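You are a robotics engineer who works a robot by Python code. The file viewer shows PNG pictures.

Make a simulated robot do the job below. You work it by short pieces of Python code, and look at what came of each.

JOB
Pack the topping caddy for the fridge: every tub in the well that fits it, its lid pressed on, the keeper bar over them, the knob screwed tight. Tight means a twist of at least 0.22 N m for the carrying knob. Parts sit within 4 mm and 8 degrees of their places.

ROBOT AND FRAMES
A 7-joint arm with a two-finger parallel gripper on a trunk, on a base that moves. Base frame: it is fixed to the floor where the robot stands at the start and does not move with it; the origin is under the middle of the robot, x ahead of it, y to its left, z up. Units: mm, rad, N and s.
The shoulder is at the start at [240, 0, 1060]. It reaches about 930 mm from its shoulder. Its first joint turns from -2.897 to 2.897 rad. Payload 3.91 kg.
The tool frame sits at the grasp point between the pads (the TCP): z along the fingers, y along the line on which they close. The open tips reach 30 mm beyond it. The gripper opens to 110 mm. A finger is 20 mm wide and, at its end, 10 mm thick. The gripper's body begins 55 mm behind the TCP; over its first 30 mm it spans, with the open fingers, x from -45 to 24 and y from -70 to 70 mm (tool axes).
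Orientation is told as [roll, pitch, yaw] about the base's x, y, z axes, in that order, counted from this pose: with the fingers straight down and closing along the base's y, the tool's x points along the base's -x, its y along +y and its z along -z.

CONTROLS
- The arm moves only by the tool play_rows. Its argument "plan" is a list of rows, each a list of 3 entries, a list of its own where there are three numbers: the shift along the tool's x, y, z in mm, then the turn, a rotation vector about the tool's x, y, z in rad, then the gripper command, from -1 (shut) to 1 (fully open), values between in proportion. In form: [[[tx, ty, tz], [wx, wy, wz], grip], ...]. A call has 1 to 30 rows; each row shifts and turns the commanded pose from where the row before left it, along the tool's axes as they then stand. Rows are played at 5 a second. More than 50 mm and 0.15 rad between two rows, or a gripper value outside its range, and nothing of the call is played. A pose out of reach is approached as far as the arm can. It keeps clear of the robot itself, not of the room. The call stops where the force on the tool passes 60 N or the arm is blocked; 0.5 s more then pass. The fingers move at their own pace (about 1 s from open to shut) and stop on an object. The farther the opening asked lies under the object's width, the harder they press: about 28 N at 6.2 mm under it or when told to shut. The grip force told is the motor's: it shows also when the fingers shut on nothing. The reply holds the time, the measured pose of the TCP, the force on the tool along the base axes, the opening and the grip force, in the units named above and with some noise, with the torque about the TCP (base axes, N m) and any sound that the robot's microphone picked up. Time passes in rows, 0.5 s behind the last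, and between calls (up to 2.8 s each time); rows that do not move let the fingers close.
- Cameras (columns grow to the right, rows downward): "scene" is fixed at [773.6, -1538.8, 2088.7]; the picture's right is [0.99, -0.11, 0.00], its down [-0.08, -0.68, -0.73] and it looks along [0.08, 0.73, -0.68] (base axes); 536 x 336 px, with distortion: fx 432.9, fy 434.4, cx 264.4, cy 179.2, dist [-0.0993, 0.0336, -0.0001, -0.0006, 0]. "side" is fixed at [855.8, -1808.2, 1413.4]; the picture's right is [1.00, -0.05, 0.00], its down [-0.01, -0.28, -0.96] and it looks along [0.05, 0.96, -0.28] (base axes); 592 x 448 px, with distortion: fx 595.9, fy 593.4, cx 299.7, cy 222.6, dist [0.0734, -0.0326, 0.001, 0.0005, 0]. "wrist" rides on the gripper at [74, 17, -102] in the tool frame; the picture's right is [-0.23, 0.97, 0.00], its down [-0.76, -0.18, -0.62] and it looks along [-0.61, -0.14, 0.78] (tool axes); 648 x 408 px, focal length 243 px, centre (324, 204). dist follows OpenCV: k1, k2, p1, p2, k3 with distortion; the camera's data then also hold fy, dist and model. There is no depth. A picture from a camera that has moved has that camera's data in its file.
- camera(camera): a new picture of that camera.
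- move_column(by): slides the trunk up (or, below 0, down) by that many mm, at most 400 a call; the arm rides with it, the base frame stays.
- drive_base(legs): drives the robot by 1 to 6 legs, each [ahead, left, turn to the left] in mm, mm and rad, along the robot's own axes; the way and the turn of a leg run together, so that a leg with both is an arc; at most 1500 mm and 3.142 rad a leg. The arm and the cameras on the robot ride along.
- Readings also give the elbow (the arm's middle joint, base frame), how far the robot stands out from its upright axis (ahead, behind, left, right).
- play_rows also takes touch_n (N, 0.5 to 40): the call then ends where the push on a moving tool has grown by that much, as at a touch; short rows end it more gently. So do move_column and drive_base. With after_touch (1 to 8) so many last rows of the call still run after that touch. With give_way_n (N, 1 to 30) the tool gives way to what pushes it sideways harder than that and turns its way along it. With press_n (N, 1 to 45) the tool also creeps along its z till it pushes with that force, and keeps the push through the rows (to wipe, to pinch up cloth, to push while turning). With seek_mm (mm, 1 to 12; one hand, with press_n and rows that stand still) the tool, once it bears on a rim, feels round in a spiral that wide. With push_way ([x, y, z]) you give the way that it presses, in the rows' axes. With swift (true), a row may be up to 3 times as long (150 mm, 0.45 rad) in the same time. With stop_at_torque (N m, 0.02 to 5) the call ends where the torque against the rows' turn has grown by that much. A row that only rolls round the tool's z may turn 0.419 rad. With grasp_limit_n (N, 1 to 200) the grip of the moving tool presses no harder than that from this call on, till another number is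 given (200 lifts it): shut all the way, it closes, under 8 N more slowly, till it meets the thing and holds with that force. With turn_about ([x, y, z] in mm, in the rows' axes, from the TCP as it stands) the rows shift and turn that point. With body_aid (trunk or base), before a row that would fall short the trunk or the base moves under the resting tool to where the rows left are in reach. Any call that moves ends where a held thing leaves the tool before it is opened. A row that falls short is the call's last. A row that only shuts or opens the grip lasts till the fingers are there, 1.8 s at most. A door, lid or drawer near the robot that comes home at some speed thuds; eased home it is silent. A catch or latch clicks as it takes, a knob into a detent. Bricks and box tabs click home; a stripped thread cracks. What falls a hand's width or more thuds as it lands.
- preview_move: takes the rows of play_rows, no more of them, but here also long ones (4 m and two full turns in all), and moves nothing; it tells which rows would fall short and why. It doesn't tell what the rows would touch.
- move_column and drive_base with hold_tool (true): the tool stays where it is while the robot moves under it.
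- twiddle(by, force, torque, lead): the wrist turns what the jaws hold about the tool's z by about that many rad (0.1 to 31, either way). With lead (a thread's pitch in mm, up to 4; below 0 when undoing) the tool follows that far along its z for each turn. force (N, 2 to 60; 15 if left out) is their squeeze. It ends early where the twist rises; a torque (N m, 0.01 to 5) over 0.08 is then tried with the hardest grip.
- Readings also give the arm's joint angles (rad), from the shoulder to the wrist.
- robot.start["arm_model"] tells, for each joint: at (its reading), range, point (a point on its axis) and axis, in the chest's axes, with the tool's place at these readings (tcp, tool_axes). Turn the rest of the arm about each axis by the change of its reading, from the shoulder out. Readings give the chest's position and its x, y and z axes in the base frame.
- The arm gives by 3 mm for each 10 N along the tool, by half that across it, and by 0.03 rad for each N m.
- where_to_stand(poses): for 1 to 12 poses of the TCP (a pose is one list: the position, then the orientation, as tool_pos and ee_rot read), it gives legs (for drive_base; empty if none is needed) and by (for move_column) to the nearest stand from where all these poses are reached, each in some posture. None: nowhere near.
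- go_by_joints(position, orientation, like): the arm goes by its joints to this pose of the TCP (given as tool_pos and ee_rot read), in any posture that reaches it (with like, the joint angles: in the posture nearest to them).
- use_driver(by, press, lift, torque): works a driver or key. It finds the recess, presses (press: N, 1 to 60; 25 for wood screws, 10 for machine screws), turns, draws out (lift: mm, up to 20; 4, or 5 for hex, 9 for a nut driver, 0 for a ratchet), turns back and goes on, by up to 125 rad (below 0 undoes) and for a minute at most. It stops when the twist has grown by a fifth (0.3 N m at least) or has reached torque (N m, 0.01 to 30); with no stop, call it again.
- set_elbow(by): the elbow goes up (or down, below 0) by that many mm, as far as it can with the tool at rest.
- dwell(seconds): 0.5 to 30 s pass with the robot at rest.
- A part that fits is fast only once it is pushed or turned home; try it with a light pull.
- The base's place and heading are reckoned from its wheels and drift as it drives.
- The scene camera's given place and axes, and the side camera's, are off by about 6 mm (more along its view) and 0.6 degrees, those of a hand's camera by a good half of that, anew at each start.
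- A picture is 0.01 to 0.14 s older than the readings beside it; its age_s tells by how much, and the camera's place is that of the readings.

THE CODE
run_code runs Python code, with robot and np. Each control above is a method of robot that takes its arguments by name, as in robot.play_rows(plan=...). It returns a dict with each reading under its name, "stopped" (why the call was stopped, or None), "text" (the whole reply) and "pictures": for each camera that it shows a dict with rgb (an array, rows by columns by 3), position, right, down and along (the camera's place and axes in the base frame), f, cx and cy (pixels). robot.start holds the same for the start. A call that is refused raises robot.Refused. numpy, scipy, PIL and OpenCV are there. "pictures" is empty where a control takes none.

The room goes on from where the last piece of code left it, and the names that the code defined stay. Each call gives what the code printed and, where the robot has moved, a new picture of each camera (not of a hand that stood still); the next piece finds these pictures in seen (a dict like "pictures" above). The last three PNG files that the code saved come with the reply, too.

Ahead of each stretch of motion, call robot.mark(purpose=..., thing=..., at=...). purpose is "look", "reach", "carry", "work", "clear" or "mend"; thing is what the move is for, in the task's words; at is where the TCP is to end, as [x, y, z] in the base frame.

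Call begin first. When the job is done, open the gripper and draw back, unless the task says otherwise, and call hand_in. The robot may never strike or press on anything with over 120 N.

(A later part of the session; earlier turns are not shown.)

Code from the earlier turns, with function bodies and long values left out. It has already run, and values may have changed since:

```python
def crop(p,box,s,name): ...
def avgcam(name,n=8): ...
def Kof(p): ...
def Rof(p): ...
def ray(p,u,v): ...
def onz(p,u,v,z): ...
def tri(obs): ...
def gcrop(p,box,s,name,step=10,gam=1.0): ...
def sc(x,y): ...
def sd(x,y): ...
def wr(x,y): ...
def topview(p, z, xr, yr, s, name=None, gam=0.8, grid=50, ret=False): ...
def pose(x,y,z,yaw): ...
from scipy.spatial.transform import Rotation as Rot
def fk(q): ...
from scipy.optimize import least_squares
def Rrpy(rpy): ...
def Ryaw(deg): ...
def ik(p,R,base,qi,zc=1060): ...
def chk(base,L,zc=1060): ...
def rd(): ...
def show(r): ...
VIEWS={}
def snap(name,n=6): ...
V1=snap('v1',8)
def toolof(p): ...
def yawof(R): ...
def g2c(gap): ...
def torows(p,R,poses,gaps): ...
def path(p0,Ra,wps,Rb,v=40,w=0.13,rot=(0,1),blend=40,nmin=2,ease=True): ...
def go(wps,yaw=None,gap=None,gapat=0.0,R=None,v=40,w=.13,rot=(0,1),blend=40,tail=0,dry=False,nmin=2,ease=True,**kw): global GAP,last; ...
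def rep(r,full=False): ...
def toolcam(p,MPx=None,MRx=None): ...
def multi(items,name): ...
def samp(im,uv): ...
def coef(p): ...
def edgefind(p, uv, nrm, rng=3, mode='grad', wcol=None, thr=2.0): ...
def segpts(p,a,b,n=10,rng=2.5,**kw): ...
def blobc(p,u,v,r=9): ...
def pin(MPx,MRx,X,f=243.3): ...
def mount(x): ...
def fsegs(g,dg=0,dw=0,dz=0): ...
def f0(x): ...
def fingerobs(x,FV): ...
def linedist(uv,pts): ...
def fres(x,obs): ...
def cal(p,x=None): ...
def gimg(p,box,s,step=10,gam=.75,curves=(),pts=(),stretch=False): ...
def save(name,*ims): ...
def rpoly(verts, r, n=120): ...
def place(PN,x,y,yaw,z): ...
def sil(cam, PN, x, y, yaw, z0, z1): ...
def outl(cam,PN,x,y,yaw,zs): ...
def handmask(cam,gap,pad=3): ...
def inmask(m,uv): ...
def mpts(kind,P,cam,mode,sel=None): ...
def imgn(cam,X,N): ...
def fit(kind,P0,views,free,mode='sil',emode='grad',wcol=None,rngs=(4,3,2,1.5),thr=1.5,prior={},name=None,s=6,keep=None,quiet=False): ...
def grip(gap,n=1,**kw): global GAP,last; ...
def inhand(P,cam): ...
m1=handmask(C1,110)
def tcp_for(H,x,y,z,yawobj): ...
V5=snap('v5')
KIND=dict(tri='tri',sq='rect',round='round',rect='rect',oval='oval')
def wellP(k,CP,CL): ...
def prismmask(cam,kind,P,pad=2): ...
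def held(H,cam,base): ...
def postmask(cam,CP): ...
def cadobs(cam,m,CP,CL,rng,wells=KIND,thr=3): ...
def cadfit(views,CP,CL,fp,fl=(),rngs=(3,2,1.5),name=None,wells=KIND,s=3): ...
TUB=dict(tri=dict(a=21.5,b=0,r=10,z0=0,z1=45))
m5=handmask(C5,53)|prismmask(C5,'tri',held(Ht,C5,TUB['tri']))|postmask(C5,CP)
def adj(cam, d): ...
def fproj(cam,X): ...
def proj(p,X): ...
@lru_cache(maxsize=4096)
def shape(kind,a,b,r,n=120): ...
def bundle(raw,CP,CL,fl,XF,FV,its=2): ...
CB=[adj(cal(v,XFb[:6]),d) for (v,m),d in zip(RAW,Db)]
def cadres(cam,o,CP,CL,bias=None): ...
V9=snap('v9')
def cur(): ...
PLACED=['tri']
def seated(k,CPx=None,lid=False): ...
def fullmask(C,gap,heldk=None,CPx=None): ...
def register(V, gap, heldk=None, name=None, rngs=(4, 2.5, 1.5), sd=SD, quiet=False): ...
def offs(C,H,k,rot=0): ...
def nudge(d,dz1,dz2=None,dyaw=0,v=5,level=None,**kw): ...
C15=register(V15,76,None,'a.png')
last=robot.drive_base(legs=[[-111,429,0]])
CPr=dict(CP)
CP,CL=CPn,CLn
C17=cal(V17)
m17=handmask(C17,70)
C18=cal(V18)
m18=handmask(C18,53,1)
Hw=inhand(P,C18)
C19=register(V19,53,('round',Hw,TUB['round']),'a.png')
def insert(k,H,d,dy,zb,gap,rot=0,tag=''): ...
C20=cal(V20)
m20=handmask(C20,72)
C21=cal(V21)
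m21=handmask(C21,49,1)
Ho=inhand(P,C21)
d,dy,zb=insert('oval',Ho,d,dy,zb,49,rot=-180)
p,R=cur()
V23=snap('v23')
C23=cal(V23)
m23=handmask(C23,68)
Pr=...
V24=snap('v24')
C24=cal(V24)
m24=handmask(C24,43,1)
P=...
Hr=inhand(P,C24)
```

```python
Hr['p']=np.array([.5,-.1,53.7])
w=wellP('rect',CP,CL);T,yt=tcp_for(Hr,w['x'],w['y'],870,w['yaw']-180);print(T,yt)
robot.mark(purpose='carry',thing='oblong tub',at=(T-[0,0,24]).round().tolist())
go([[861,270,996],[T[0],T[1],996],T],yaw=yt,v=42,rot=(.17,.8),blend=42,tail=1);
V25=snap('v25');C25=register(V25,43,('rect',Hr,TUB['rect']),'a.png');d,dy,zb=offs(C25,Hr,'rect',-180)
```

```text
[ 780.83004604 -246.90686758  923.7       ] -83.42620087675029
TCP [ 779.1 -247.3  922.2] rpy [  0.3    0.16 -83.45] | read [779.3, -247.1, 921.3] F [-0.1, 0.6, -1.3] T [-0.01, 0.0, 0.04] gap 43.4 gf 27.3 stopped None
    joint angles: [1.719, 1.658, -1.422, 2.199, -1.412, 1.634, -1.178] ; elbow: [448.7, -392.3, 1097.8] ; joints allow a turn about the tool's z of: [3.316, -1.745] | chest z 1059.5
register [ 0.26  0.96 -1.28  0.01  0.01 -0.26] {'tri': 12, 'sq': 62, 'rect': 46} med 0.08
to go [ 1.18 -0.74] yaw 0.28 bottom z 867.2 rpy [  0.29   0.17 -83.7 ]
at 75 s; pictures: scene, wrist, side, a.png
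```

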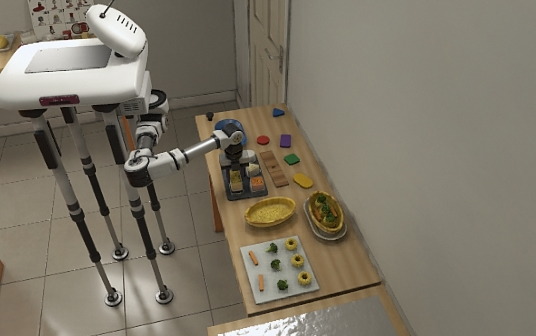

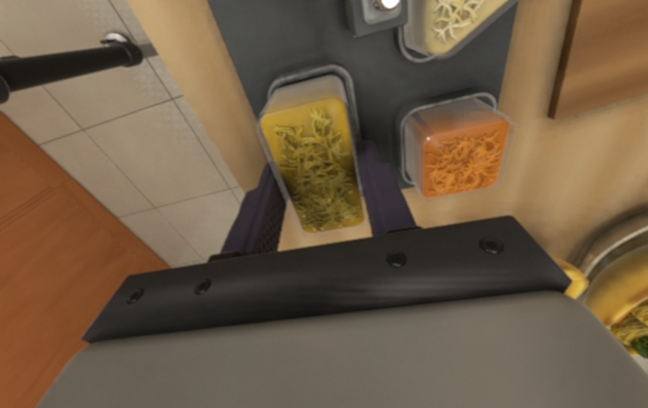

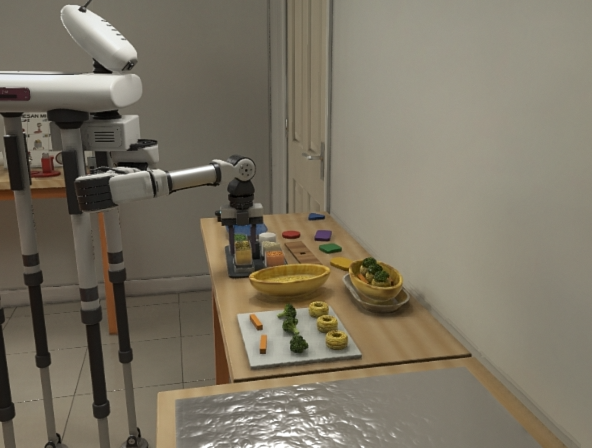

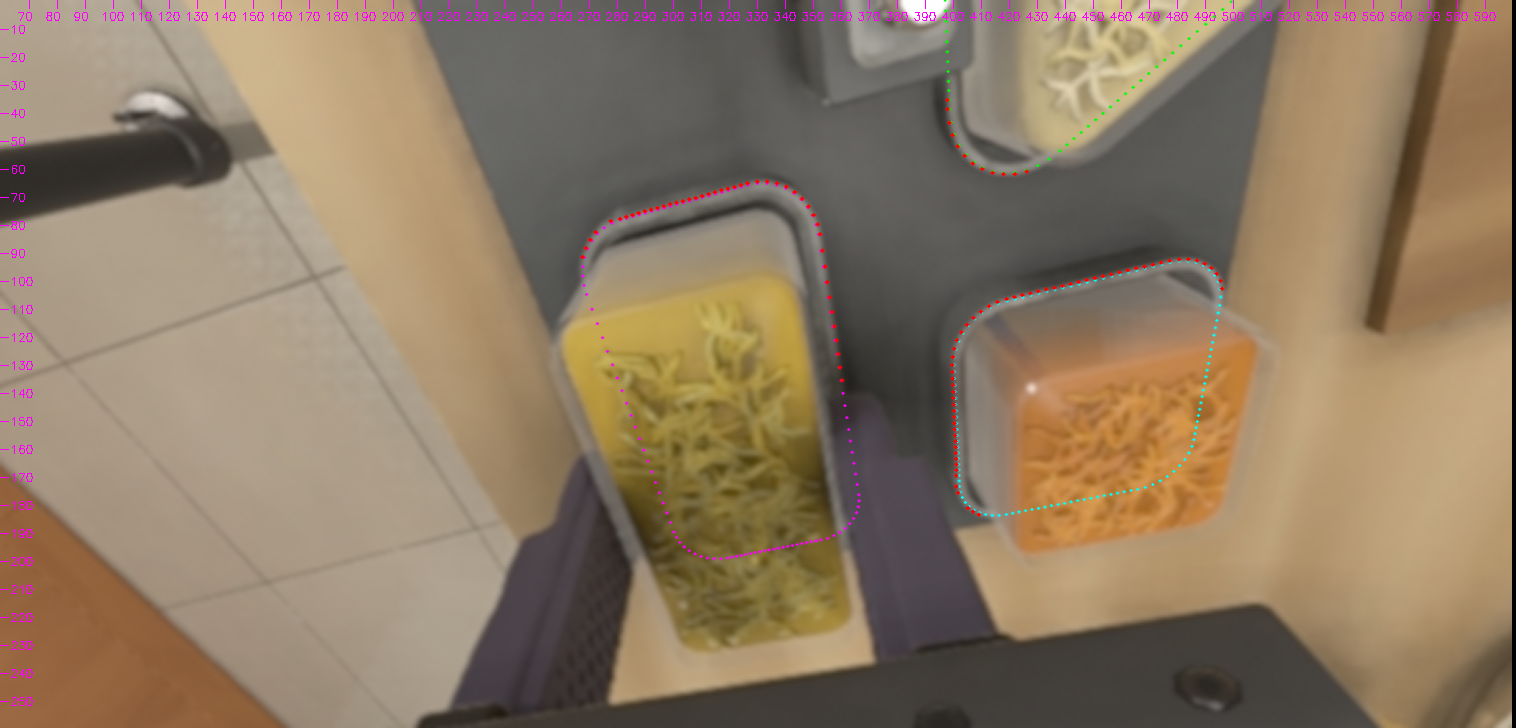

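```python
def insert(k,H,d,dy,zb,gap,rot=0,tag=''):
    nudge(d,(861-zb)*.6,861-zb,dy,touch_n=5)
    V=snap('i1'+k);C=register(V,gap,(KIND[k],H,TUB[k]));d,dy,zb=offs(C,H,k,rot)
    if not last['stopped'] and np.linalg.norm(d)<2.2:
        nudge(d,-2,842-zb,dy if k!='round' else 0,v=4,touch_n=7)
        V=snap('i2'+k);C=register(V,gap,(KIND[k],H,TUB[k]));d,dy,zb=offs(C,H,k,rot)
    return d,dy,zb
d,dy,zb=insert('rect',Hr,d,dy,zb,43,rot=-180)
ZT=838.8
LID={}
LID['tri']=fit('tri',dict(x=1013,y=277,yaw=-10,a=24,b=0,r=12,z0=ZT,z1=ZT+11),[(C20,m20),(C21,m21),(C23,m23),(C24,m24)],['x','y','yaw','a','r','z1'],wcol=(1,.3,-.3),rngs=(6,4,3,2,1.5),name='a.png',s=4)
LID['rect']=fit('rect',dict(x=1025,y=48,yaw=80,a=44,b=24,r=10,z0=ZT,z1=ZT+11),[(C20,m20),(C21,m21),(cal(V5),m5)],['x','y','yaw','a','b','r','z1'],wcol=(.6,1,-.6),rngs=(6,4,3,2,1.5),name='b.png',s=4)
LID['round']=fit('round',dict(x=921,y=62,yaw=0,a=29,b=0,r=0,z0=ZT,z1=ZT+11),[(C17,m17),(C18,m18),(C19,handmask(C19,53))],['x','y','a','z1'],wcol=(0,1,.3),rngs=(6,4,3,2,1.5),name='c.png',s=5)
```

```text
TCP [ 781.3 -247.3  914.2] rpy [  0.13   0.13 -83.43] | read [780.7, -244.8, 914.8] F [-0.3, 0.0, -0.8] T [-0.04, -0.02, -0.01] gap 43.4 gf 28.2 stopped None
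    joint angles: [1.712, 1.651, -1.438, 2.196, -1.426, 1.627, -1.178] ; elbow: [451.0, -391.2, 1094.8] ; joints allow a turn about the tool's z of: [3.665, -1.745] | chest z 1059.5
register [ 0.27  0.88  0.42  0.03 -0.08 -0.28] {'tri': 12, 'sq': 57, 'rect': 43} med 0.09
to go [-0.9  -0.65] yaw 0.28 bottom z 860.9 rpy [  0.21   0.16 -83.71]
TCP [ 780.5 -247.5  900.3] rpy [-9.000e-02 -8.000e-02 -8.297e+01] | read [781.0, -247.1, 900.7] F [0.6, -0.2, 0.0] T [0.02, -0.04, 0.01] gap 43.4 gf 27.5 stopped stopped in row 5: the force on the tool changed by as much as was asked; the commanded pose now lies on the row's line, as far along as the tool got
    joint angles: [1.714, 1.637, -1.471, 2.203, -1.459, 1.613, -1.185] ; elbow: [448.6, -391.0, 1085.2] ; joints allow a turn about the tool's z of: [4.189, -1.745] ; stopped in row 5: the force on the tool changed by as much as was asked; the commanded pose now lies on the row's line, as far along as the tool got | chest z 1059.4
register [ 0.07  0.27  0.08  0.01 -0.06 -0.26] {'tri': 12, 'sq': 61, 'rect': 44} med 0.08
to go [0.24 0.39] yaw -0.19 bottom z 846.7 rpy [-3.000e-02 -7.000e-02 -8.323e+01]
tri {'x': 1017.97, 'y': 279.84, 'yaw': -10.05, 'a': 24.38, 'b': 0.0, 'r': 13.17, 'z0': 838.8, 'z1': 847.19} n 424 med 0.23
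rect {'x': 1026.16, 'y': 46.8, 'yaw': 78.86, 'a': 45.77, 'b': 24.63, 'r': 10.8, 'z0': 838.8, 'z1': 848.92} n 209 med 0.24
round {'x': 922.29, 'y': 61.69, 'yaw': 0.0, 'a': 29.59, 'b': 0.0, 'r': 0.0, 'z0': 838.8, 'z1': 848.73} n 317 med 0.13
at 77 s; pictures: scene, wrist, side, a.png, b.png, c.png
```

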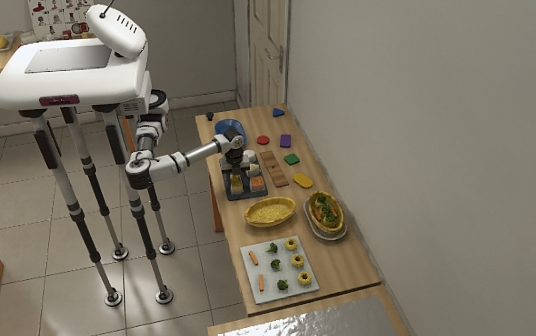

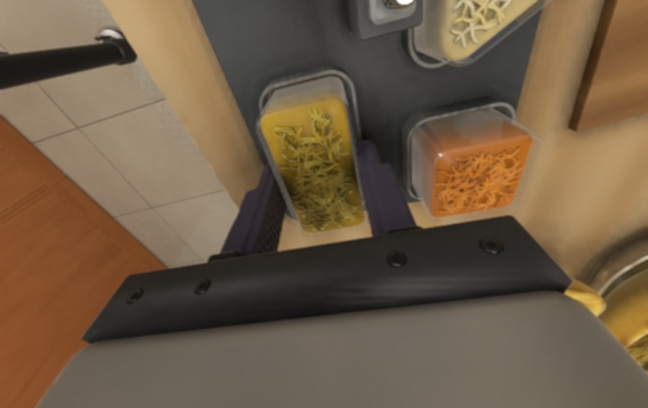

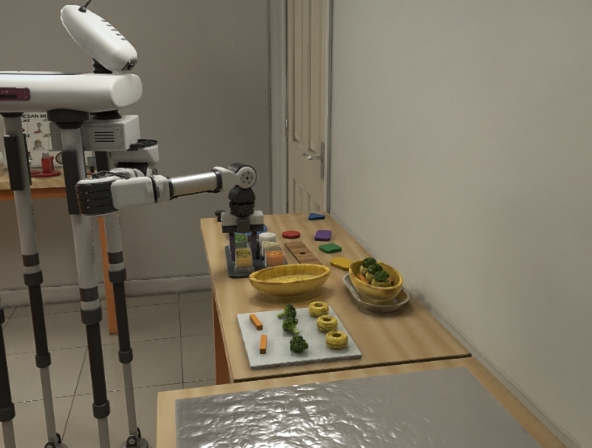

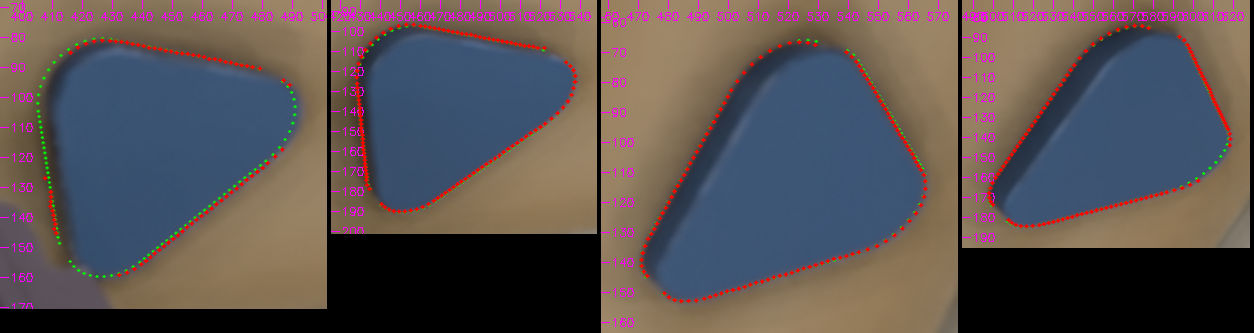

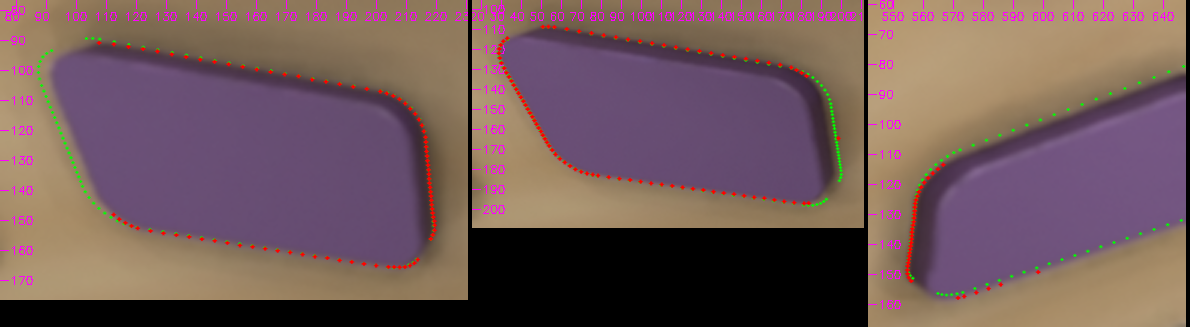

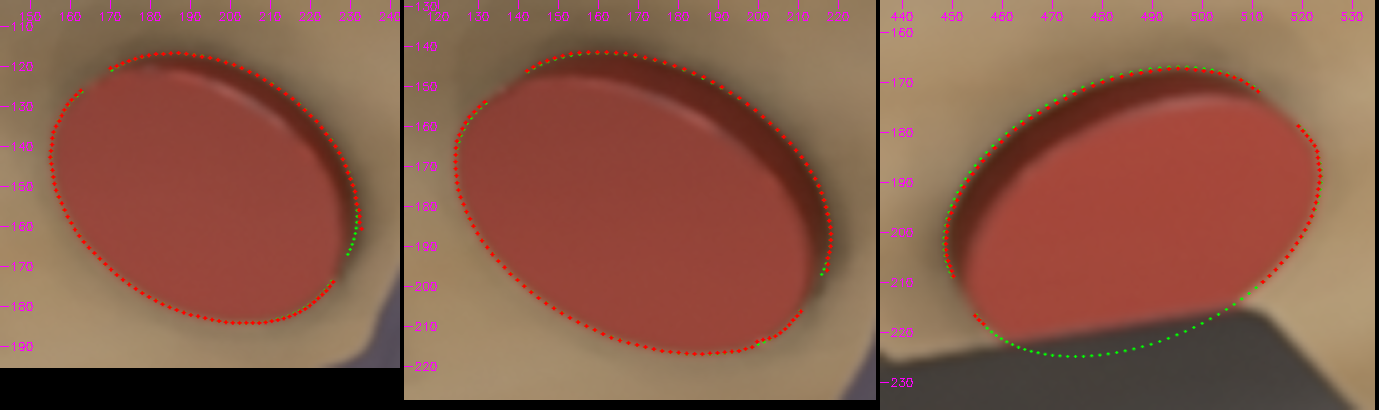

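```python
dR=np.array([CP['x']-CPr['x'],CP['y']-CPr['y'],0,0,0,0])
def regold(V,gap,hk=None):
    C=adj(cal(V),dR);return C
PL=list(PLACED)
C1n=regold(V1,110);C5n=adj(CB[1],dR);C15n=adj(C15,dR);C9n=regold(V9,64)
hm=lambda C,g:handmask(C,g)
LID['sq']=fit('rect',dict(x=1036,y=-88,yaw=22,a=28,b=28,r=10.5,z0=ZT,z1=ZT+10),[(C5n,hm(C5n,53)),(C17,m17),(C9n,hm(C9n,64))],['x','y','yaw'],wcol=(1,0,0),rngs=(8,6,4,3,2,1.5),name='a.png',s=5)
LID['oval']=fit('oval',dict(x=1065,y=-228,yaw=-55,a=47.5,b=27.7,r=0,z0=ZT,z1=ZT+10),[(C1n,m1),(C15n,hm(C15n,76)),(C17,m17)],['x','y','yaw'],wcol=(0,0,1),rngs=(6,4,3,2,1.5),name='b.png',s=6)
Ca=register(VIEWS['i2oval'],49,('oval',Ho,TUB['oval']));Cb=register(VIEWS['i2rect'],43,('rect',Hr,TUB['rect']));Cc=register(VIEWS['i2round'],53,('round',Hw,TUB['round']))
w=wellP('round',CP,CL);w2=wellP('sq',CP,CL)
save('c.png',gimg(Ca,(400,5,590,175),4.5,stretch=True,curves=outl(Ca,shape('round',26.3,0,0),w['x'],w['y'],0,(892,))+outl(Ca,shape('round',27.3,0,0),w['x'],w['y'],0,(884,))),gimg(Cb,(395,90,550,225),5,stretch=True,curves=outl(Cb,shape('rect',24.8,24.8,7.5),w2['x'],w2['y'],w2['yaw'],(892,))+outl(Cb,shape('rect',25.8,25.8,8.5),w2['x'],w2['y'],w2['yaw'],(884,))))
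```

```text
rect {'x': 1037.47, 'y': -86.95, 'yaw': 25.5, 'a': 28.0, 'b': 28.0, 'r': 10.5, 'z0': 838.8, 'z1': 848.8} n 256 med 0.44
oval {'x': 1063.42, 'y': -230.8, 'yaw': -53.73, 'a': 47.5, 'b': 27.7, 'r': 0.0, 'z0': 838.8, 'z1': 848.8} n 273 med 0.33
register [ 0.96  0.83 -0.29  0.01  0.01 -0.18] {'tri': 41, 'round': 65, 'oval': 30} med 0.13
register [ 0.07  0.27  0.08  0.01 -0.06 -0.26] {'tri': 12, 'sq': 61, 'rect': 44} med 0.08
register [ 1.41  0.96  0.05 -0.04  0.13 -0.16] {'tri': 39, 'sq': 31, 'round': 23, 'rect': 50, 'oval': 37} med 0.09
at 77 s; pictures: a.png, b.png, c.png
```

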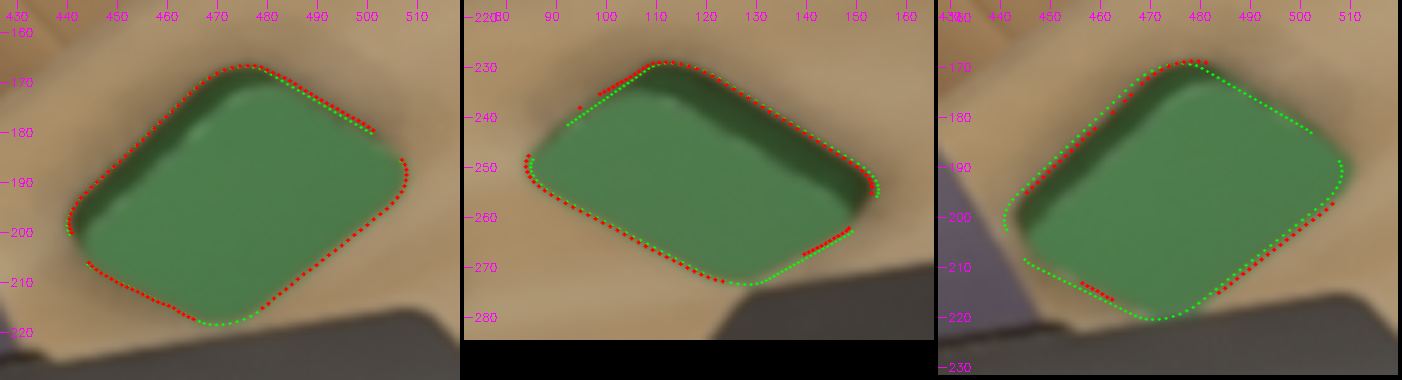

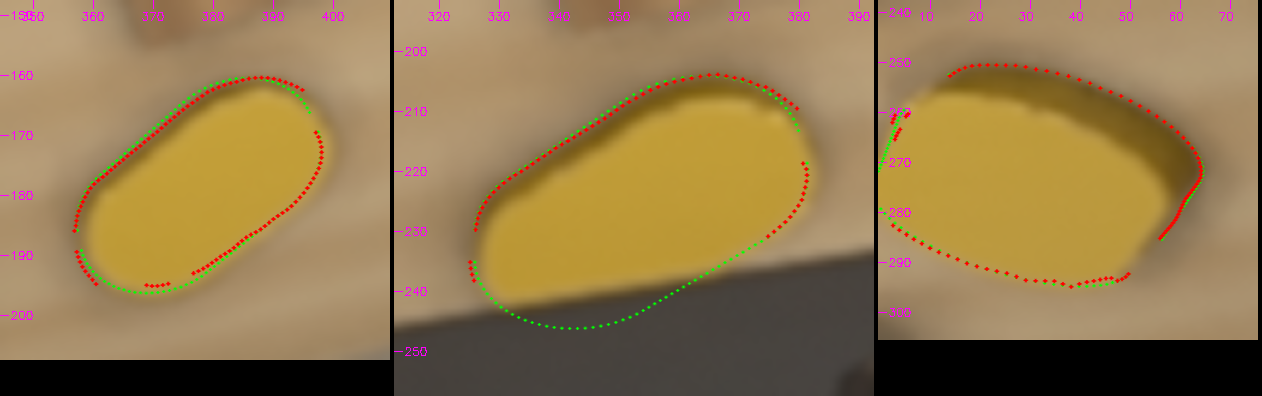

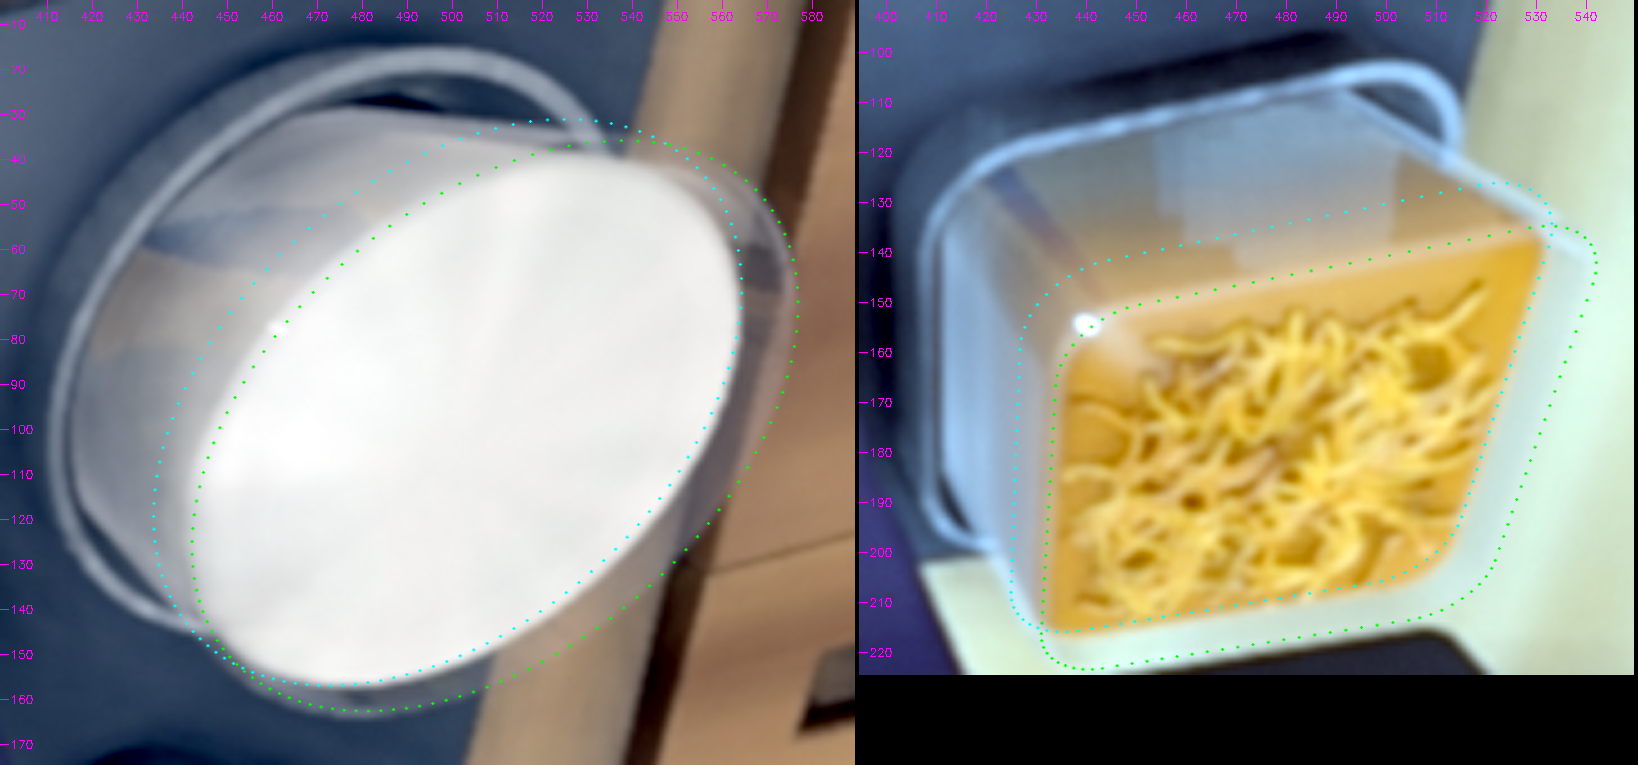

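```python
PLACED.append('rect')
p,R=cur()
robot.mark(purpose='clear',thing='oblong tub',at=(p+[0,0,60]).round().tolist())
grip(54)
L=LID['oval']
robot.mark(purpose='reach',thing='oval lid',at=[L['x'],L['y'],871])
go([p+[0,0,70],[L['x']-15,L['y'],965],[L['x'],L['y'],905]],yaw=L['yaw'],gap=74,gapat=.2,v=42,rot=(.2,.85),blend=45)
V26=snap('v26');coef(V26);C26=cal(V26);m26=handmask(C26,74)
LID['oval']=fit('oval',L,[(C26,m26)],['x','y','yaw','a','b'],wcol=(0,0,1),rngs=(5,4,3,2,1.5),name='a.png',s=7)
```

```text
TCP [ 780.5 -247.5  900.2] rpy [-9.000e-02 -8.000e-02 -8.297e+01] | read [781.0, -247.1, 900.7] F [0.2, -0.1, 0.1] T [0.0, 0.0, 0.01] gap 54.4 gf 0.1 stopped None
    mean force: [-0.15, -0.12, -0.05] ; joint angles: [1.714, 1.637, -1.471, 2.203, -1.459, 1.613, -1.185] ; elbow: [448.6, -391.0, 1085.2] ; joints allow a turn about the tool's z of: [4.189, -1.745] | chest z 1059.5
TCP [1063.1 -229.8  905.3] rpy [  0.32   0.11 -53.77] | read [1064.7, -230.3, 904.7] F [-0.4, 0.4, 0.0] T [-0.03, 0.04, 0.02] gap 74.4 gf 0.0 stopped None
    joint angles: [0.934, 1.646, -1.539, 1.187, -1.508, 1.621, -1.93] ; elbow: [704.1, -298.0, 1087.1] ; joints allow a turn about the tool's z of: [4.887, -1.047] | chest z 1059.5
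oval {'x': 1061.69, 'y': -226.68, 'yaw': -54.68, 'a': 47.01, 'b': 29.57, 'r': 0.0, 'z0': 838.8, 'z1': 848.8} n 108 med 0.29
at 81 s; pictures: scene, wrist, side, a.png
```

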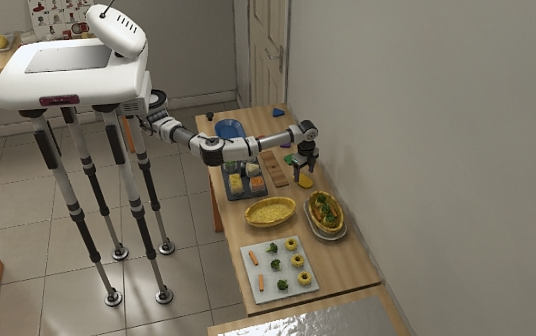

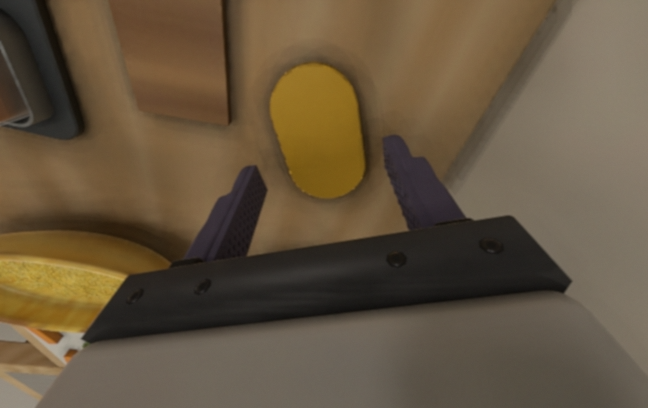

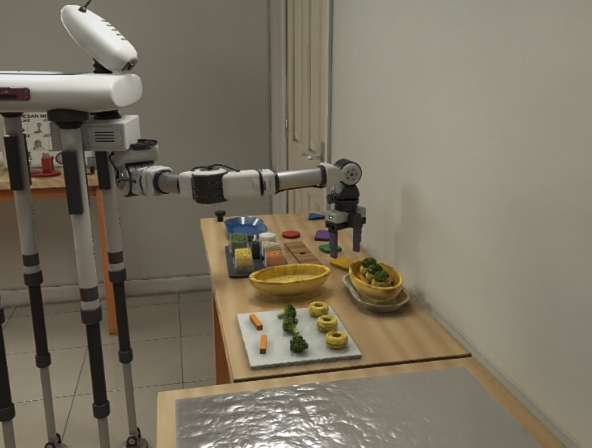

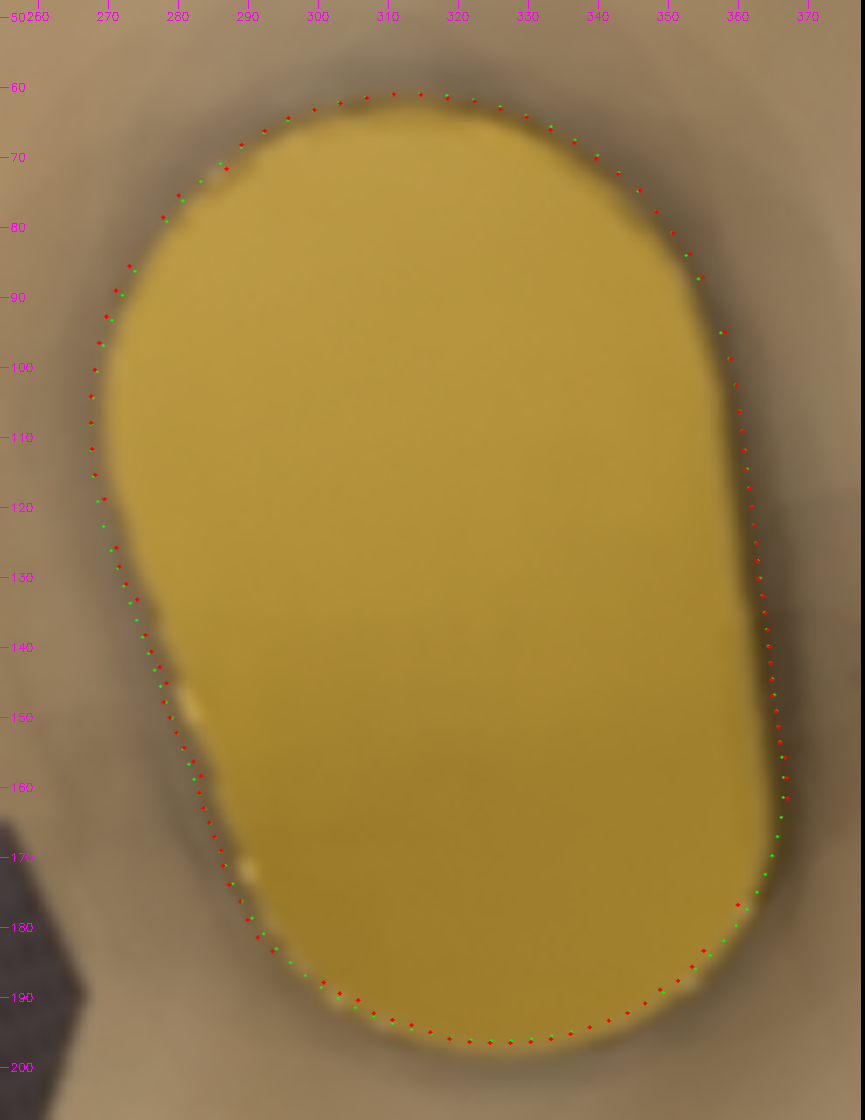

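```python
def colat(C,X):
    uv=proj(C,X);return np.median(samp(coef(C),uv),0)
def lidw(C,kind,P,bg=None):
    PN=shape(kind,P['a'],P['b'],P['r']);X,N=place(PN,P['x'],P['y'],P['yaw'],P['z1'])
    c=colat(C,(X+X.mean(0))/2);t=np.array([150,120,85.]) if bg is None else np.array(bg,float);t/=np.linalg.norm(t)
    w=c-(c@t)*t;return -w/np.linalg.norm(w)
def lidfit(k,P,C,m,free=('x','y','yaw'),name=None,rngs=(5,3,2,1.5),bg=None,**kw):
    free=[f for f in free if not(k=='round' and f in('yaw','b','r')) and not (k=='tri' and f=='b') and not(k=='oval' and f=='r')]
    return fit(KIND[k],P,[(C,m)],free,mode='top',wcol=lidw(C,KIND[k],P,bg),rngs=rngs,name=name,s=7,**kw)
LID['oval']=lidfit('oval',dict(LID['oval'],a=47.3,b=27.5),C26,m26,('x','y','yaw','a','b'),name='a.png')
for k,C,m in(('round',C17,m17),('round',C18,m18),('rect',C21,m21),('rect',C20,m20),('tri',C21,m21),('tri',C24,m24)):
    lidfit(k,dict(LID[k],z1=848.8),C,m,('x','y','yaw','a','b','r'))
```

```text
oval {'x': 1061.98, 'y': -226.77, 'yaw': -55.05, 'a': 48.13, 'b': 27.8, 'r': 0.0, 'z0': 838.8, 'z1': 848.8} n 119 med 0.24
round {'x': 922.09, 'y': 62.04, 'yaw': 0.0, 'a': 29.77, 'b': 0.0, 'r': 0.0, 'z0': 838.8, 'z1': 848.8} n 94 med 0.18
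round {'x': 922.06, 'y': 61.81, 'yaw': 0.0, 'a': 29.61, 'b': 0.0, 'r': 0.0, 'z0': 838.8, 'z1': 848.8} n 99 med 0.14
rect {'x': 1025.61, 'y': 45.57, 'yaw': 79.24, 'a': 44.88, 'b': 25.05, 'r': 11.52, 'z0': 838.8, 'z1': 848.8} n 120 med 0.11
rect {'x': 1026.58, 'y': 47.82, 'yaw': 79.4, 'a': 44.68, 'b': 24.92, 'r': 11.27, 'z0': 838.8, 'z1': 848.8} n 120 med 0.12
tri {'x': 1016.9, 'y': 278.99, 'yaw': -9.8, 'a': 24.0, 'b': 0.0, 'r': 12.85, 'z0': 838.8, 'z1': 848.8} n 117 med 0.12
tri {'x': 1017.14, 'y': 280.26, 'yaw': -9.96, 'a': 23.92, 'b': 0.0, 'r': 12.19, 'z0': 838.8, 'z1': 848.8} n 117 med 0.11
at 81 s; pictures: a.png
```

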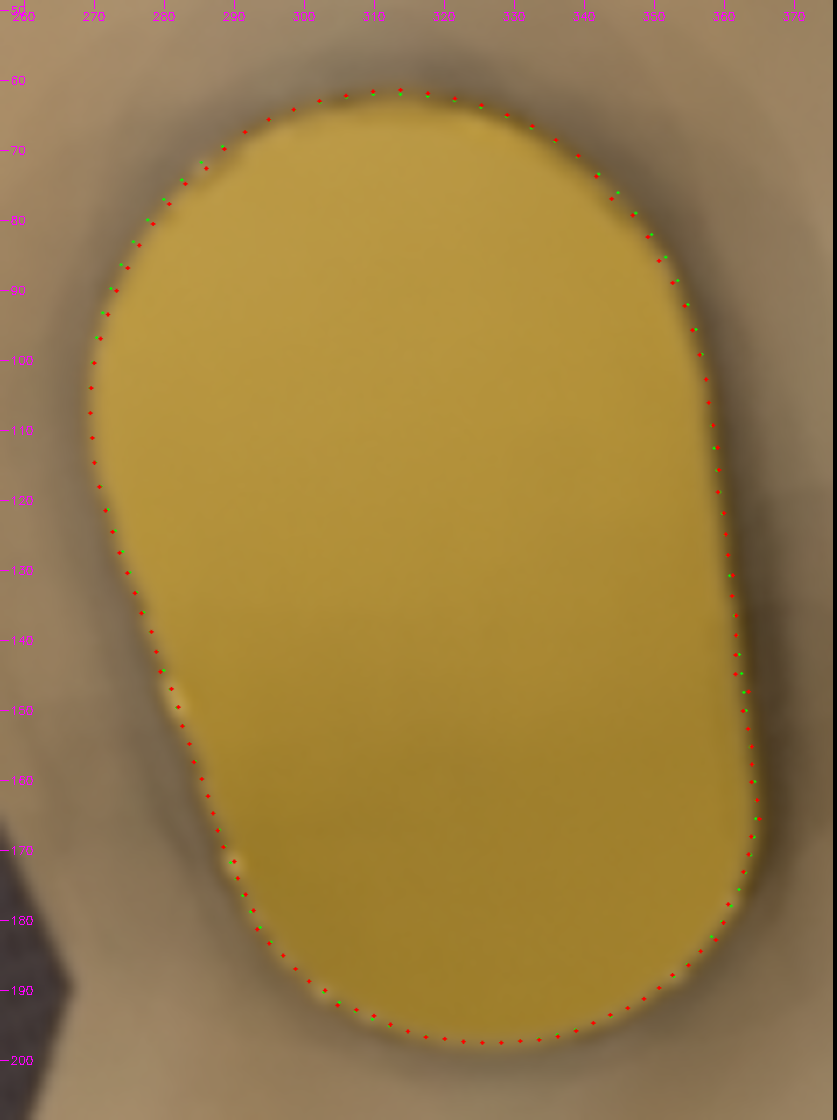

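```python
def lidfit(k,P,C,m,free=('x','y','yaw'),name=None,rngs=(5,3,2,1.5),bg=None,mode='sil',**kw):
    free=[f for f in free if not(k=='round' and f in('yaw','b','r')) and not (k=='tri' and f=='b') and not(k=='oval' and f=='r')]
    return fit(KIND[k],P,[(C,m)],free,mode=mode,wcol=lidw(C,KIND[k],P,bg),rngs=rngs,name=name,s=7,**kw)
LS={k:dict(a=t['a']+2.3,b=t['b']+2.3 if t['b'] else 0,r=t['r']+2.3 if t['r'] else 0,z0=0,z1=10) for k,t in TUB.items()}
def ontable(k): return dict(LID[k],a=LS[k]['a'],b=LS[k]['b'],r=LS[k]['r'],z0=ZT,z1=ZT+10)
L=LID['oval']=lidfit('oval',ontable('oval'),C26,m26)
def camavg(V):
    # the view's pose, averaged with the tool reading
    C=cal(V);q=np.array(last['tool_pos']);Rq=Rrpy(last['ee_rot'])
    return adj(C,np.r_[(q-C['tp'])/2,Rot.from_matrix(Rq@C['tR'].T).as_rotvec()/2])
L=lidfit('oval',L,camavg(V26),m26)
go([L['x'],L['y'],ZT+32],yaw=L['yaw'],v=10,touch_n=4);
print(cur()[0])
```

```text
oval {'x': 1062.26, 'y': -227.32, 'yaw': -54.55, 'a': 47.6, 'b': 27.8, 'r': 0.0, 'z0': 838.8, 'z1': 848.8} n 119 med 0.17
oval {'x': 1063.09, 'y': -227.45, 'yaw': -54.53, 'a': 47.6, 'b': 27.8, 'r': 0.0, 'z0': 838.8, 'z1': 848.8} n 120 med 0.19
TCP [1062.6 -228.7  872.4] rpy [ 4.000e-02 -0.000e+00 -5.441e+01] | read [1062.3, -228.0, 872.8] F [0.2, 0.3, 0.3] T [0.01, 0.0, -0.01] gap 74.4 gf 0.1 stopped None
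    joint angles: [0.934, 1.606, -1.573, 1.206, -1.536, 1.581, -1.906] ; elbow: [707.6, -295.0, 1069.1] ; joints allow a turn about the tool's z of: [4.887, -1.047] | chest z 1059.5
[1062.42974001 -228.35743762  872.59690095]
at 82 s; pictures: scene, wrist, side
```

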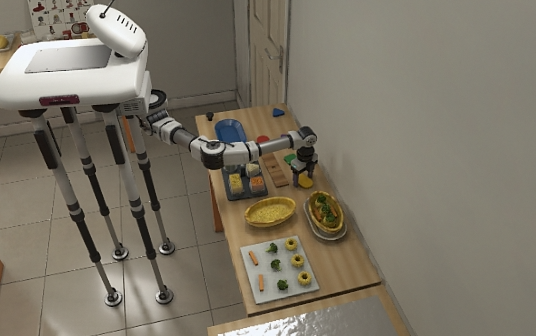

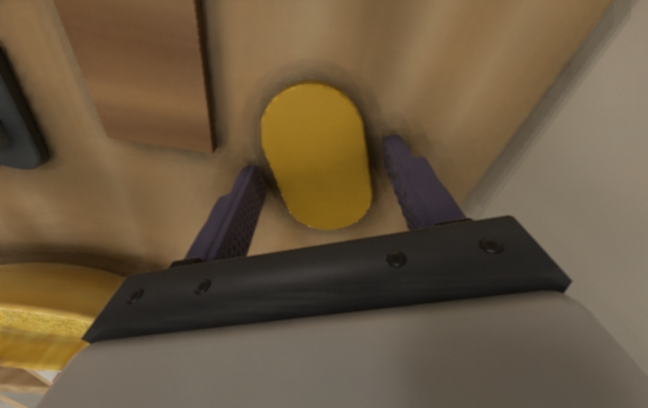

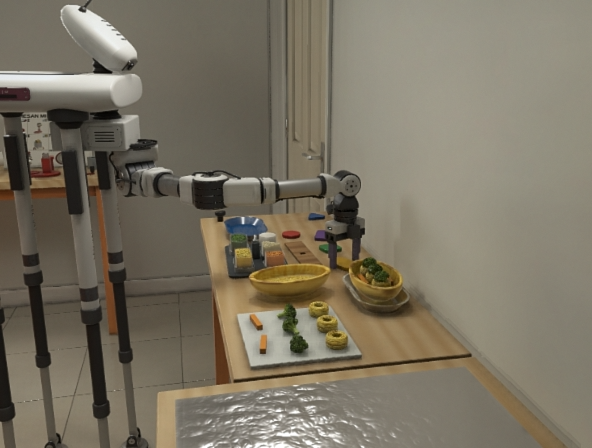

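```python
V27=snap('v27');coef(V27);C27=camavg(V27);m27=handmask(C27,74)
def lidfit3(k,P,C,m,name=None,bg=None,rngs=(4,3,2,1.5),zsd=1.,free=('x','y','yaw'),keep=None):
    # lid of known size and thickness: also fits its height
    P=dict(P);w=lidw(C,KIND[k],P,bg);free=[f for f in free if not(k=='round' and f=='yaw')];z00=P['z0'];h=P['z1']-P['z0']
    for rng in rngs:
        X,N,sel=mpts(KIND[k],P,C,'sil');uv,n=imgn(C,X,N);off,st,ok=edgefind(C,uv,n,rng,'grad',w,1.5);ok&=~inmask(m,uv);e=uv+off[:,None]*n
        def mk(v):
            Q=dict(P);Q.update(zip(free,v));Q['z0']=v[-1];Q['z1']=v[-1]+h;return Q
        so=least_squares(lambda v:np.r_[((proj(C,mpts(KIND[k],mk(v),C,'sil',sel)[0])-e)*n).sum(1)[ok],(v[-1]-z00)/zsd],[P[f] for f in free]+[P['z0']],loss='cauchy',f_scale=.5);P=mk(so.x)
    print(k,{a:round(float(v),2) for a,v in P.items()},ok.sum(),np.median(np.abs(so.fun)).round(2))
    if name:
        uv=proj(C,mpts(KIND[k],P,C,'sil',sel)[0]);save(name,gimg(C,(*(uv.min(0)-15),*(uv.max(0)+15)),6,curves=[uv],pts=e[ok]))
    return P
P=lidfit3('oval',L,C27,m27,zsd=5);print(inhand(P,C27))
p,R=cur()
last=robot.play_rows(plan=[[[0,0,1.8],[0,0,0],g2c(60)]],touch_n=5);GAP=60;rep(last)
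grip(0)
V28=snap('v28');coef(V28);C28=camavg(V28);m28=handmask(C28,54,1)
P=lidfit3('oval',L,C28,m28,zsd=5,name='a.png');print(inhand(P,C28))
P=lidfit('oval',L,C28,m28);print(inhand(P,C28))
```

```text
oval {'x': 1062.77, 'y': -228.85, 'yaw': -54.73, 'a': 47.6, 'b': 27.8, 'r': 0.0, 'z0': 838.92, 'z1': 848.92} 117 0.21
{'p': array([-5.94734764e-01, -2.18441370e-02,  3.36761961e+01]), 'yaw': np.float64(-0.27679753529918827)}
TCP [1061.2 -228.5  870.1] rpy [-4.000e-02 -1.000e-02 -5.433e+01] | read [1060.6, -228.6, 869.5] F [-0.2, 0.9, 0.4] T [0.01, 0.01, 0.03] gap 60.1 gf 0.1 stopped None
    joint angles: [0.937, 1.604, -1.574, 1.211, -1.538, 1.578, -1.902] ; elbow: [709.2, -298.3, 1071.8] ; joints allow a turn about the tool's z of: [4.887, -1.047] | chest z 1059.5
TCP [1061.3 -228.5  870.2] rpy [-4.000e-02 -2.000e-02 -5.433e+01] | read [1060.6, -228.6, 869.6] F [0.3, -0.5, 0.3] T [0.04, 0.02, -0.01] gap 54.9 gf 28.1 stopped None
    mean force: [-0.22, 0.01, -0.14] ; joint angles: [0.937, 1.604, -1.574, 1.211, -1.538, 1.578, -1.902] ; elbow: [709.2, -298.3, 1071.8] ; joints allow a turn about the tool's z of: [4.887, -1.047] | chest z 1059.5
oval {'x': 1061.5, 'y': -229.83, 'yaw': -54.18, 'a': 47.6, 'b': 27.8, 'r': 0.0, 'z0': 838.21, 'z1': 848.21} 84 0.25
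{'p': array([-1.382761  , -0.2722681 , 31.70487246]), 'yaw': np.float64(0.23351761023219098)}
oval {'x': 1061.56, 'y': -229.56, 'yaw': -54.01, 'a': 47.6, 'b': 27.8, 'r': 0.0, 'z0': 838.8, 'z1': 848.8} n 85 med 0.26
{'p': array([-1.19606853, -0.06634126, 31.11720847]), 'yaw': np.float64(0.3974030456116182)}
at 84 s; pictures: scene, wrist, side, a.png
```

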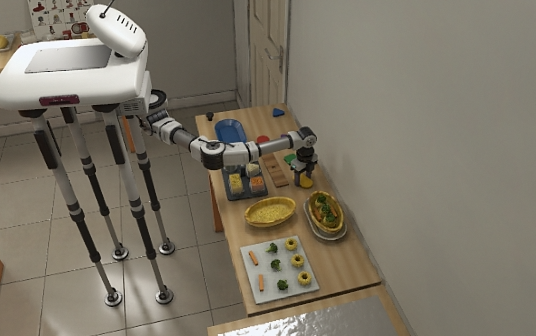

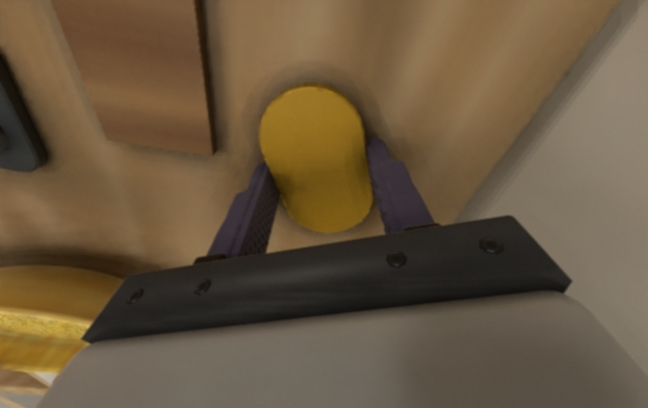

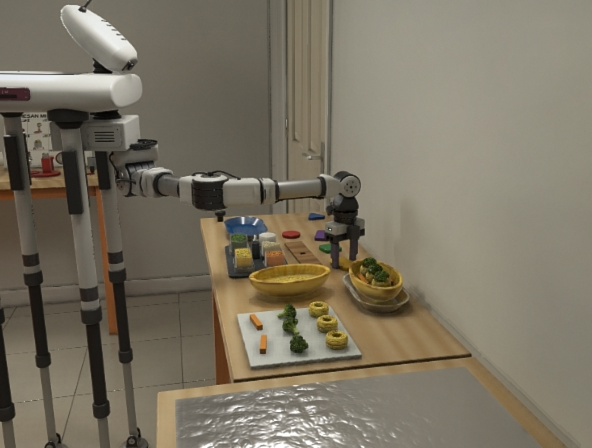

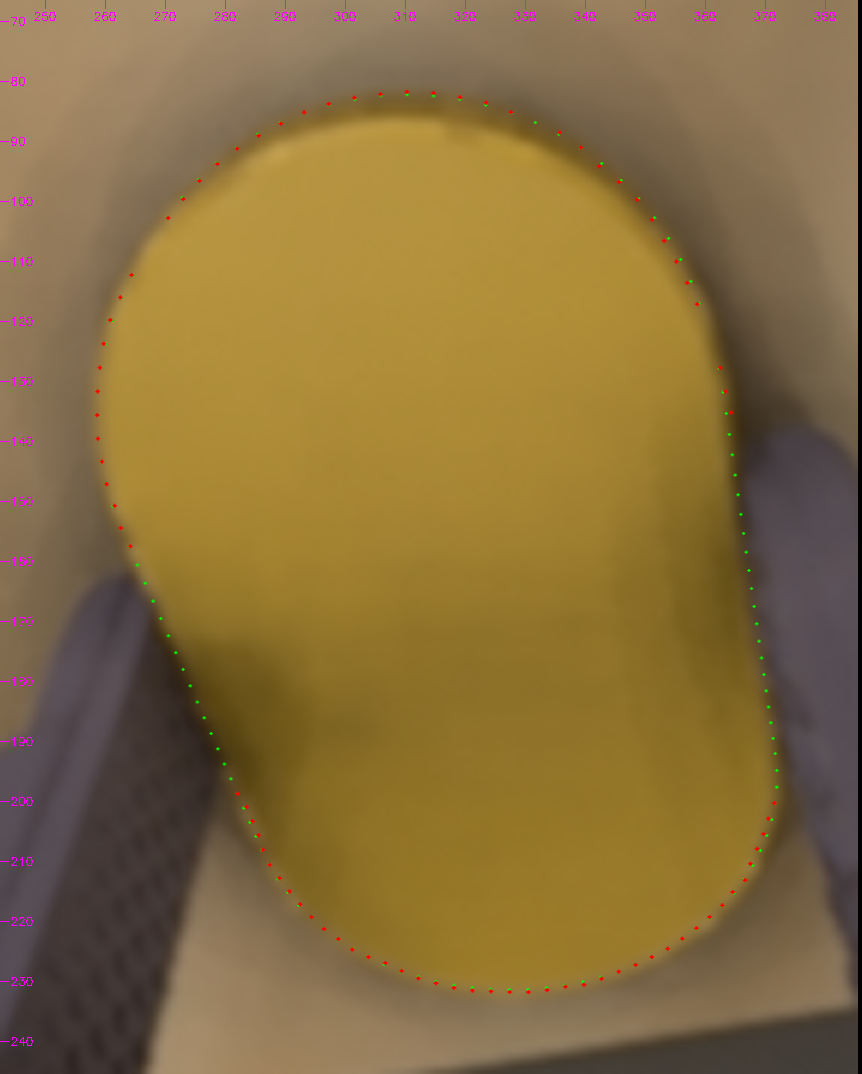

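```python
HL=dict(p=np.array([-1.3,-.15,31.4]),yaw=.2)
def offsl(C,H,k,rot=0):
    h=held(H,C,LS[k]);w=wellP(k,CP,CL);d=np.array([w['x']-h['x'],w['y']-h['y']]);dy=w['yaw']+rot-h['yaw']
    print('to go',d.round(2),'yaw',round(dy,2),'bottom z',round(h['z0'],1),'rpy',yawof(C['tR']).round(2));return d,dy,h['z0']
w=wellP('oval',CP,CL);T,yt=tcp_for(HL,w['x'],w['y'],901,w['yaw']-180);print(T,yt)
robot.mark(purpose='carry',thing='oval lid',at=(T-[0,0,17]).round().tolist())
p,R=cur()
go([p+[-5,2,105],[T[0],T[1],975],T],yaw=yt,v=42,rot=(.15,.85),blend=35,tail=1);
V29=snap('v29');C29=register(V29,55,('oval',HL,LS['oval']),'a.png');d,dy,zb=offsl(C29,HL,'oval',-180)
P=lidfit3('oval',held(HL,C29,LS['oval']),C29,handmask(C29,55,1),bg=(1,1,1),name='b.png');print(inhand(P,C29))
```

```text
[ 761.37025718 -106.37681578  932.4       ] -83.62620087675029
TCP [ 762.9 -106.3  933.5] rpy [-8.000e-02 -1.500e-01 -8.386e+01] | read [761.9, -106.0, 933.6] F [0.0, -0.1, -0.3] T [0.0, 0.01, 0.0] gap 54.9 gf 28.1 stopped None
    joint angles: [1.494, 1.726, -1.367, 2.421, -1.316, 1.59, -0.717] ; elbow: [530.0, -382.8, 1122.7] ; joints allow a turn about the tool's z of: [1.745, -2.269] | chest z 1060.7
register [-0.66  0.04 -0.37 -0.01 -0.01 -0.11] {'tri': 39, 'round': 63, 'rect': 14, 'oval': 26} med 0.1
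to go [-0.84 -0.02] yaw 0.34 bottom z 901.8 rpy [-7.000e-02 -1.700e-01 -8.396e+01]
oval {'a': 47.6, 'b': 27.8, 'r': 0.0, 'z0': 902.53, 'z1': 912.53, 'x': 762.28, 'y': -107.28, 'yaw': -83.69} 81 0.22
{'p': array([-0.93405863, -0.03702214, 30.62833438]), 'yaw': np.float64(0.27045319879835006)}
at 87 s; pictures: scene, wrist, side, a.png, b.png
```

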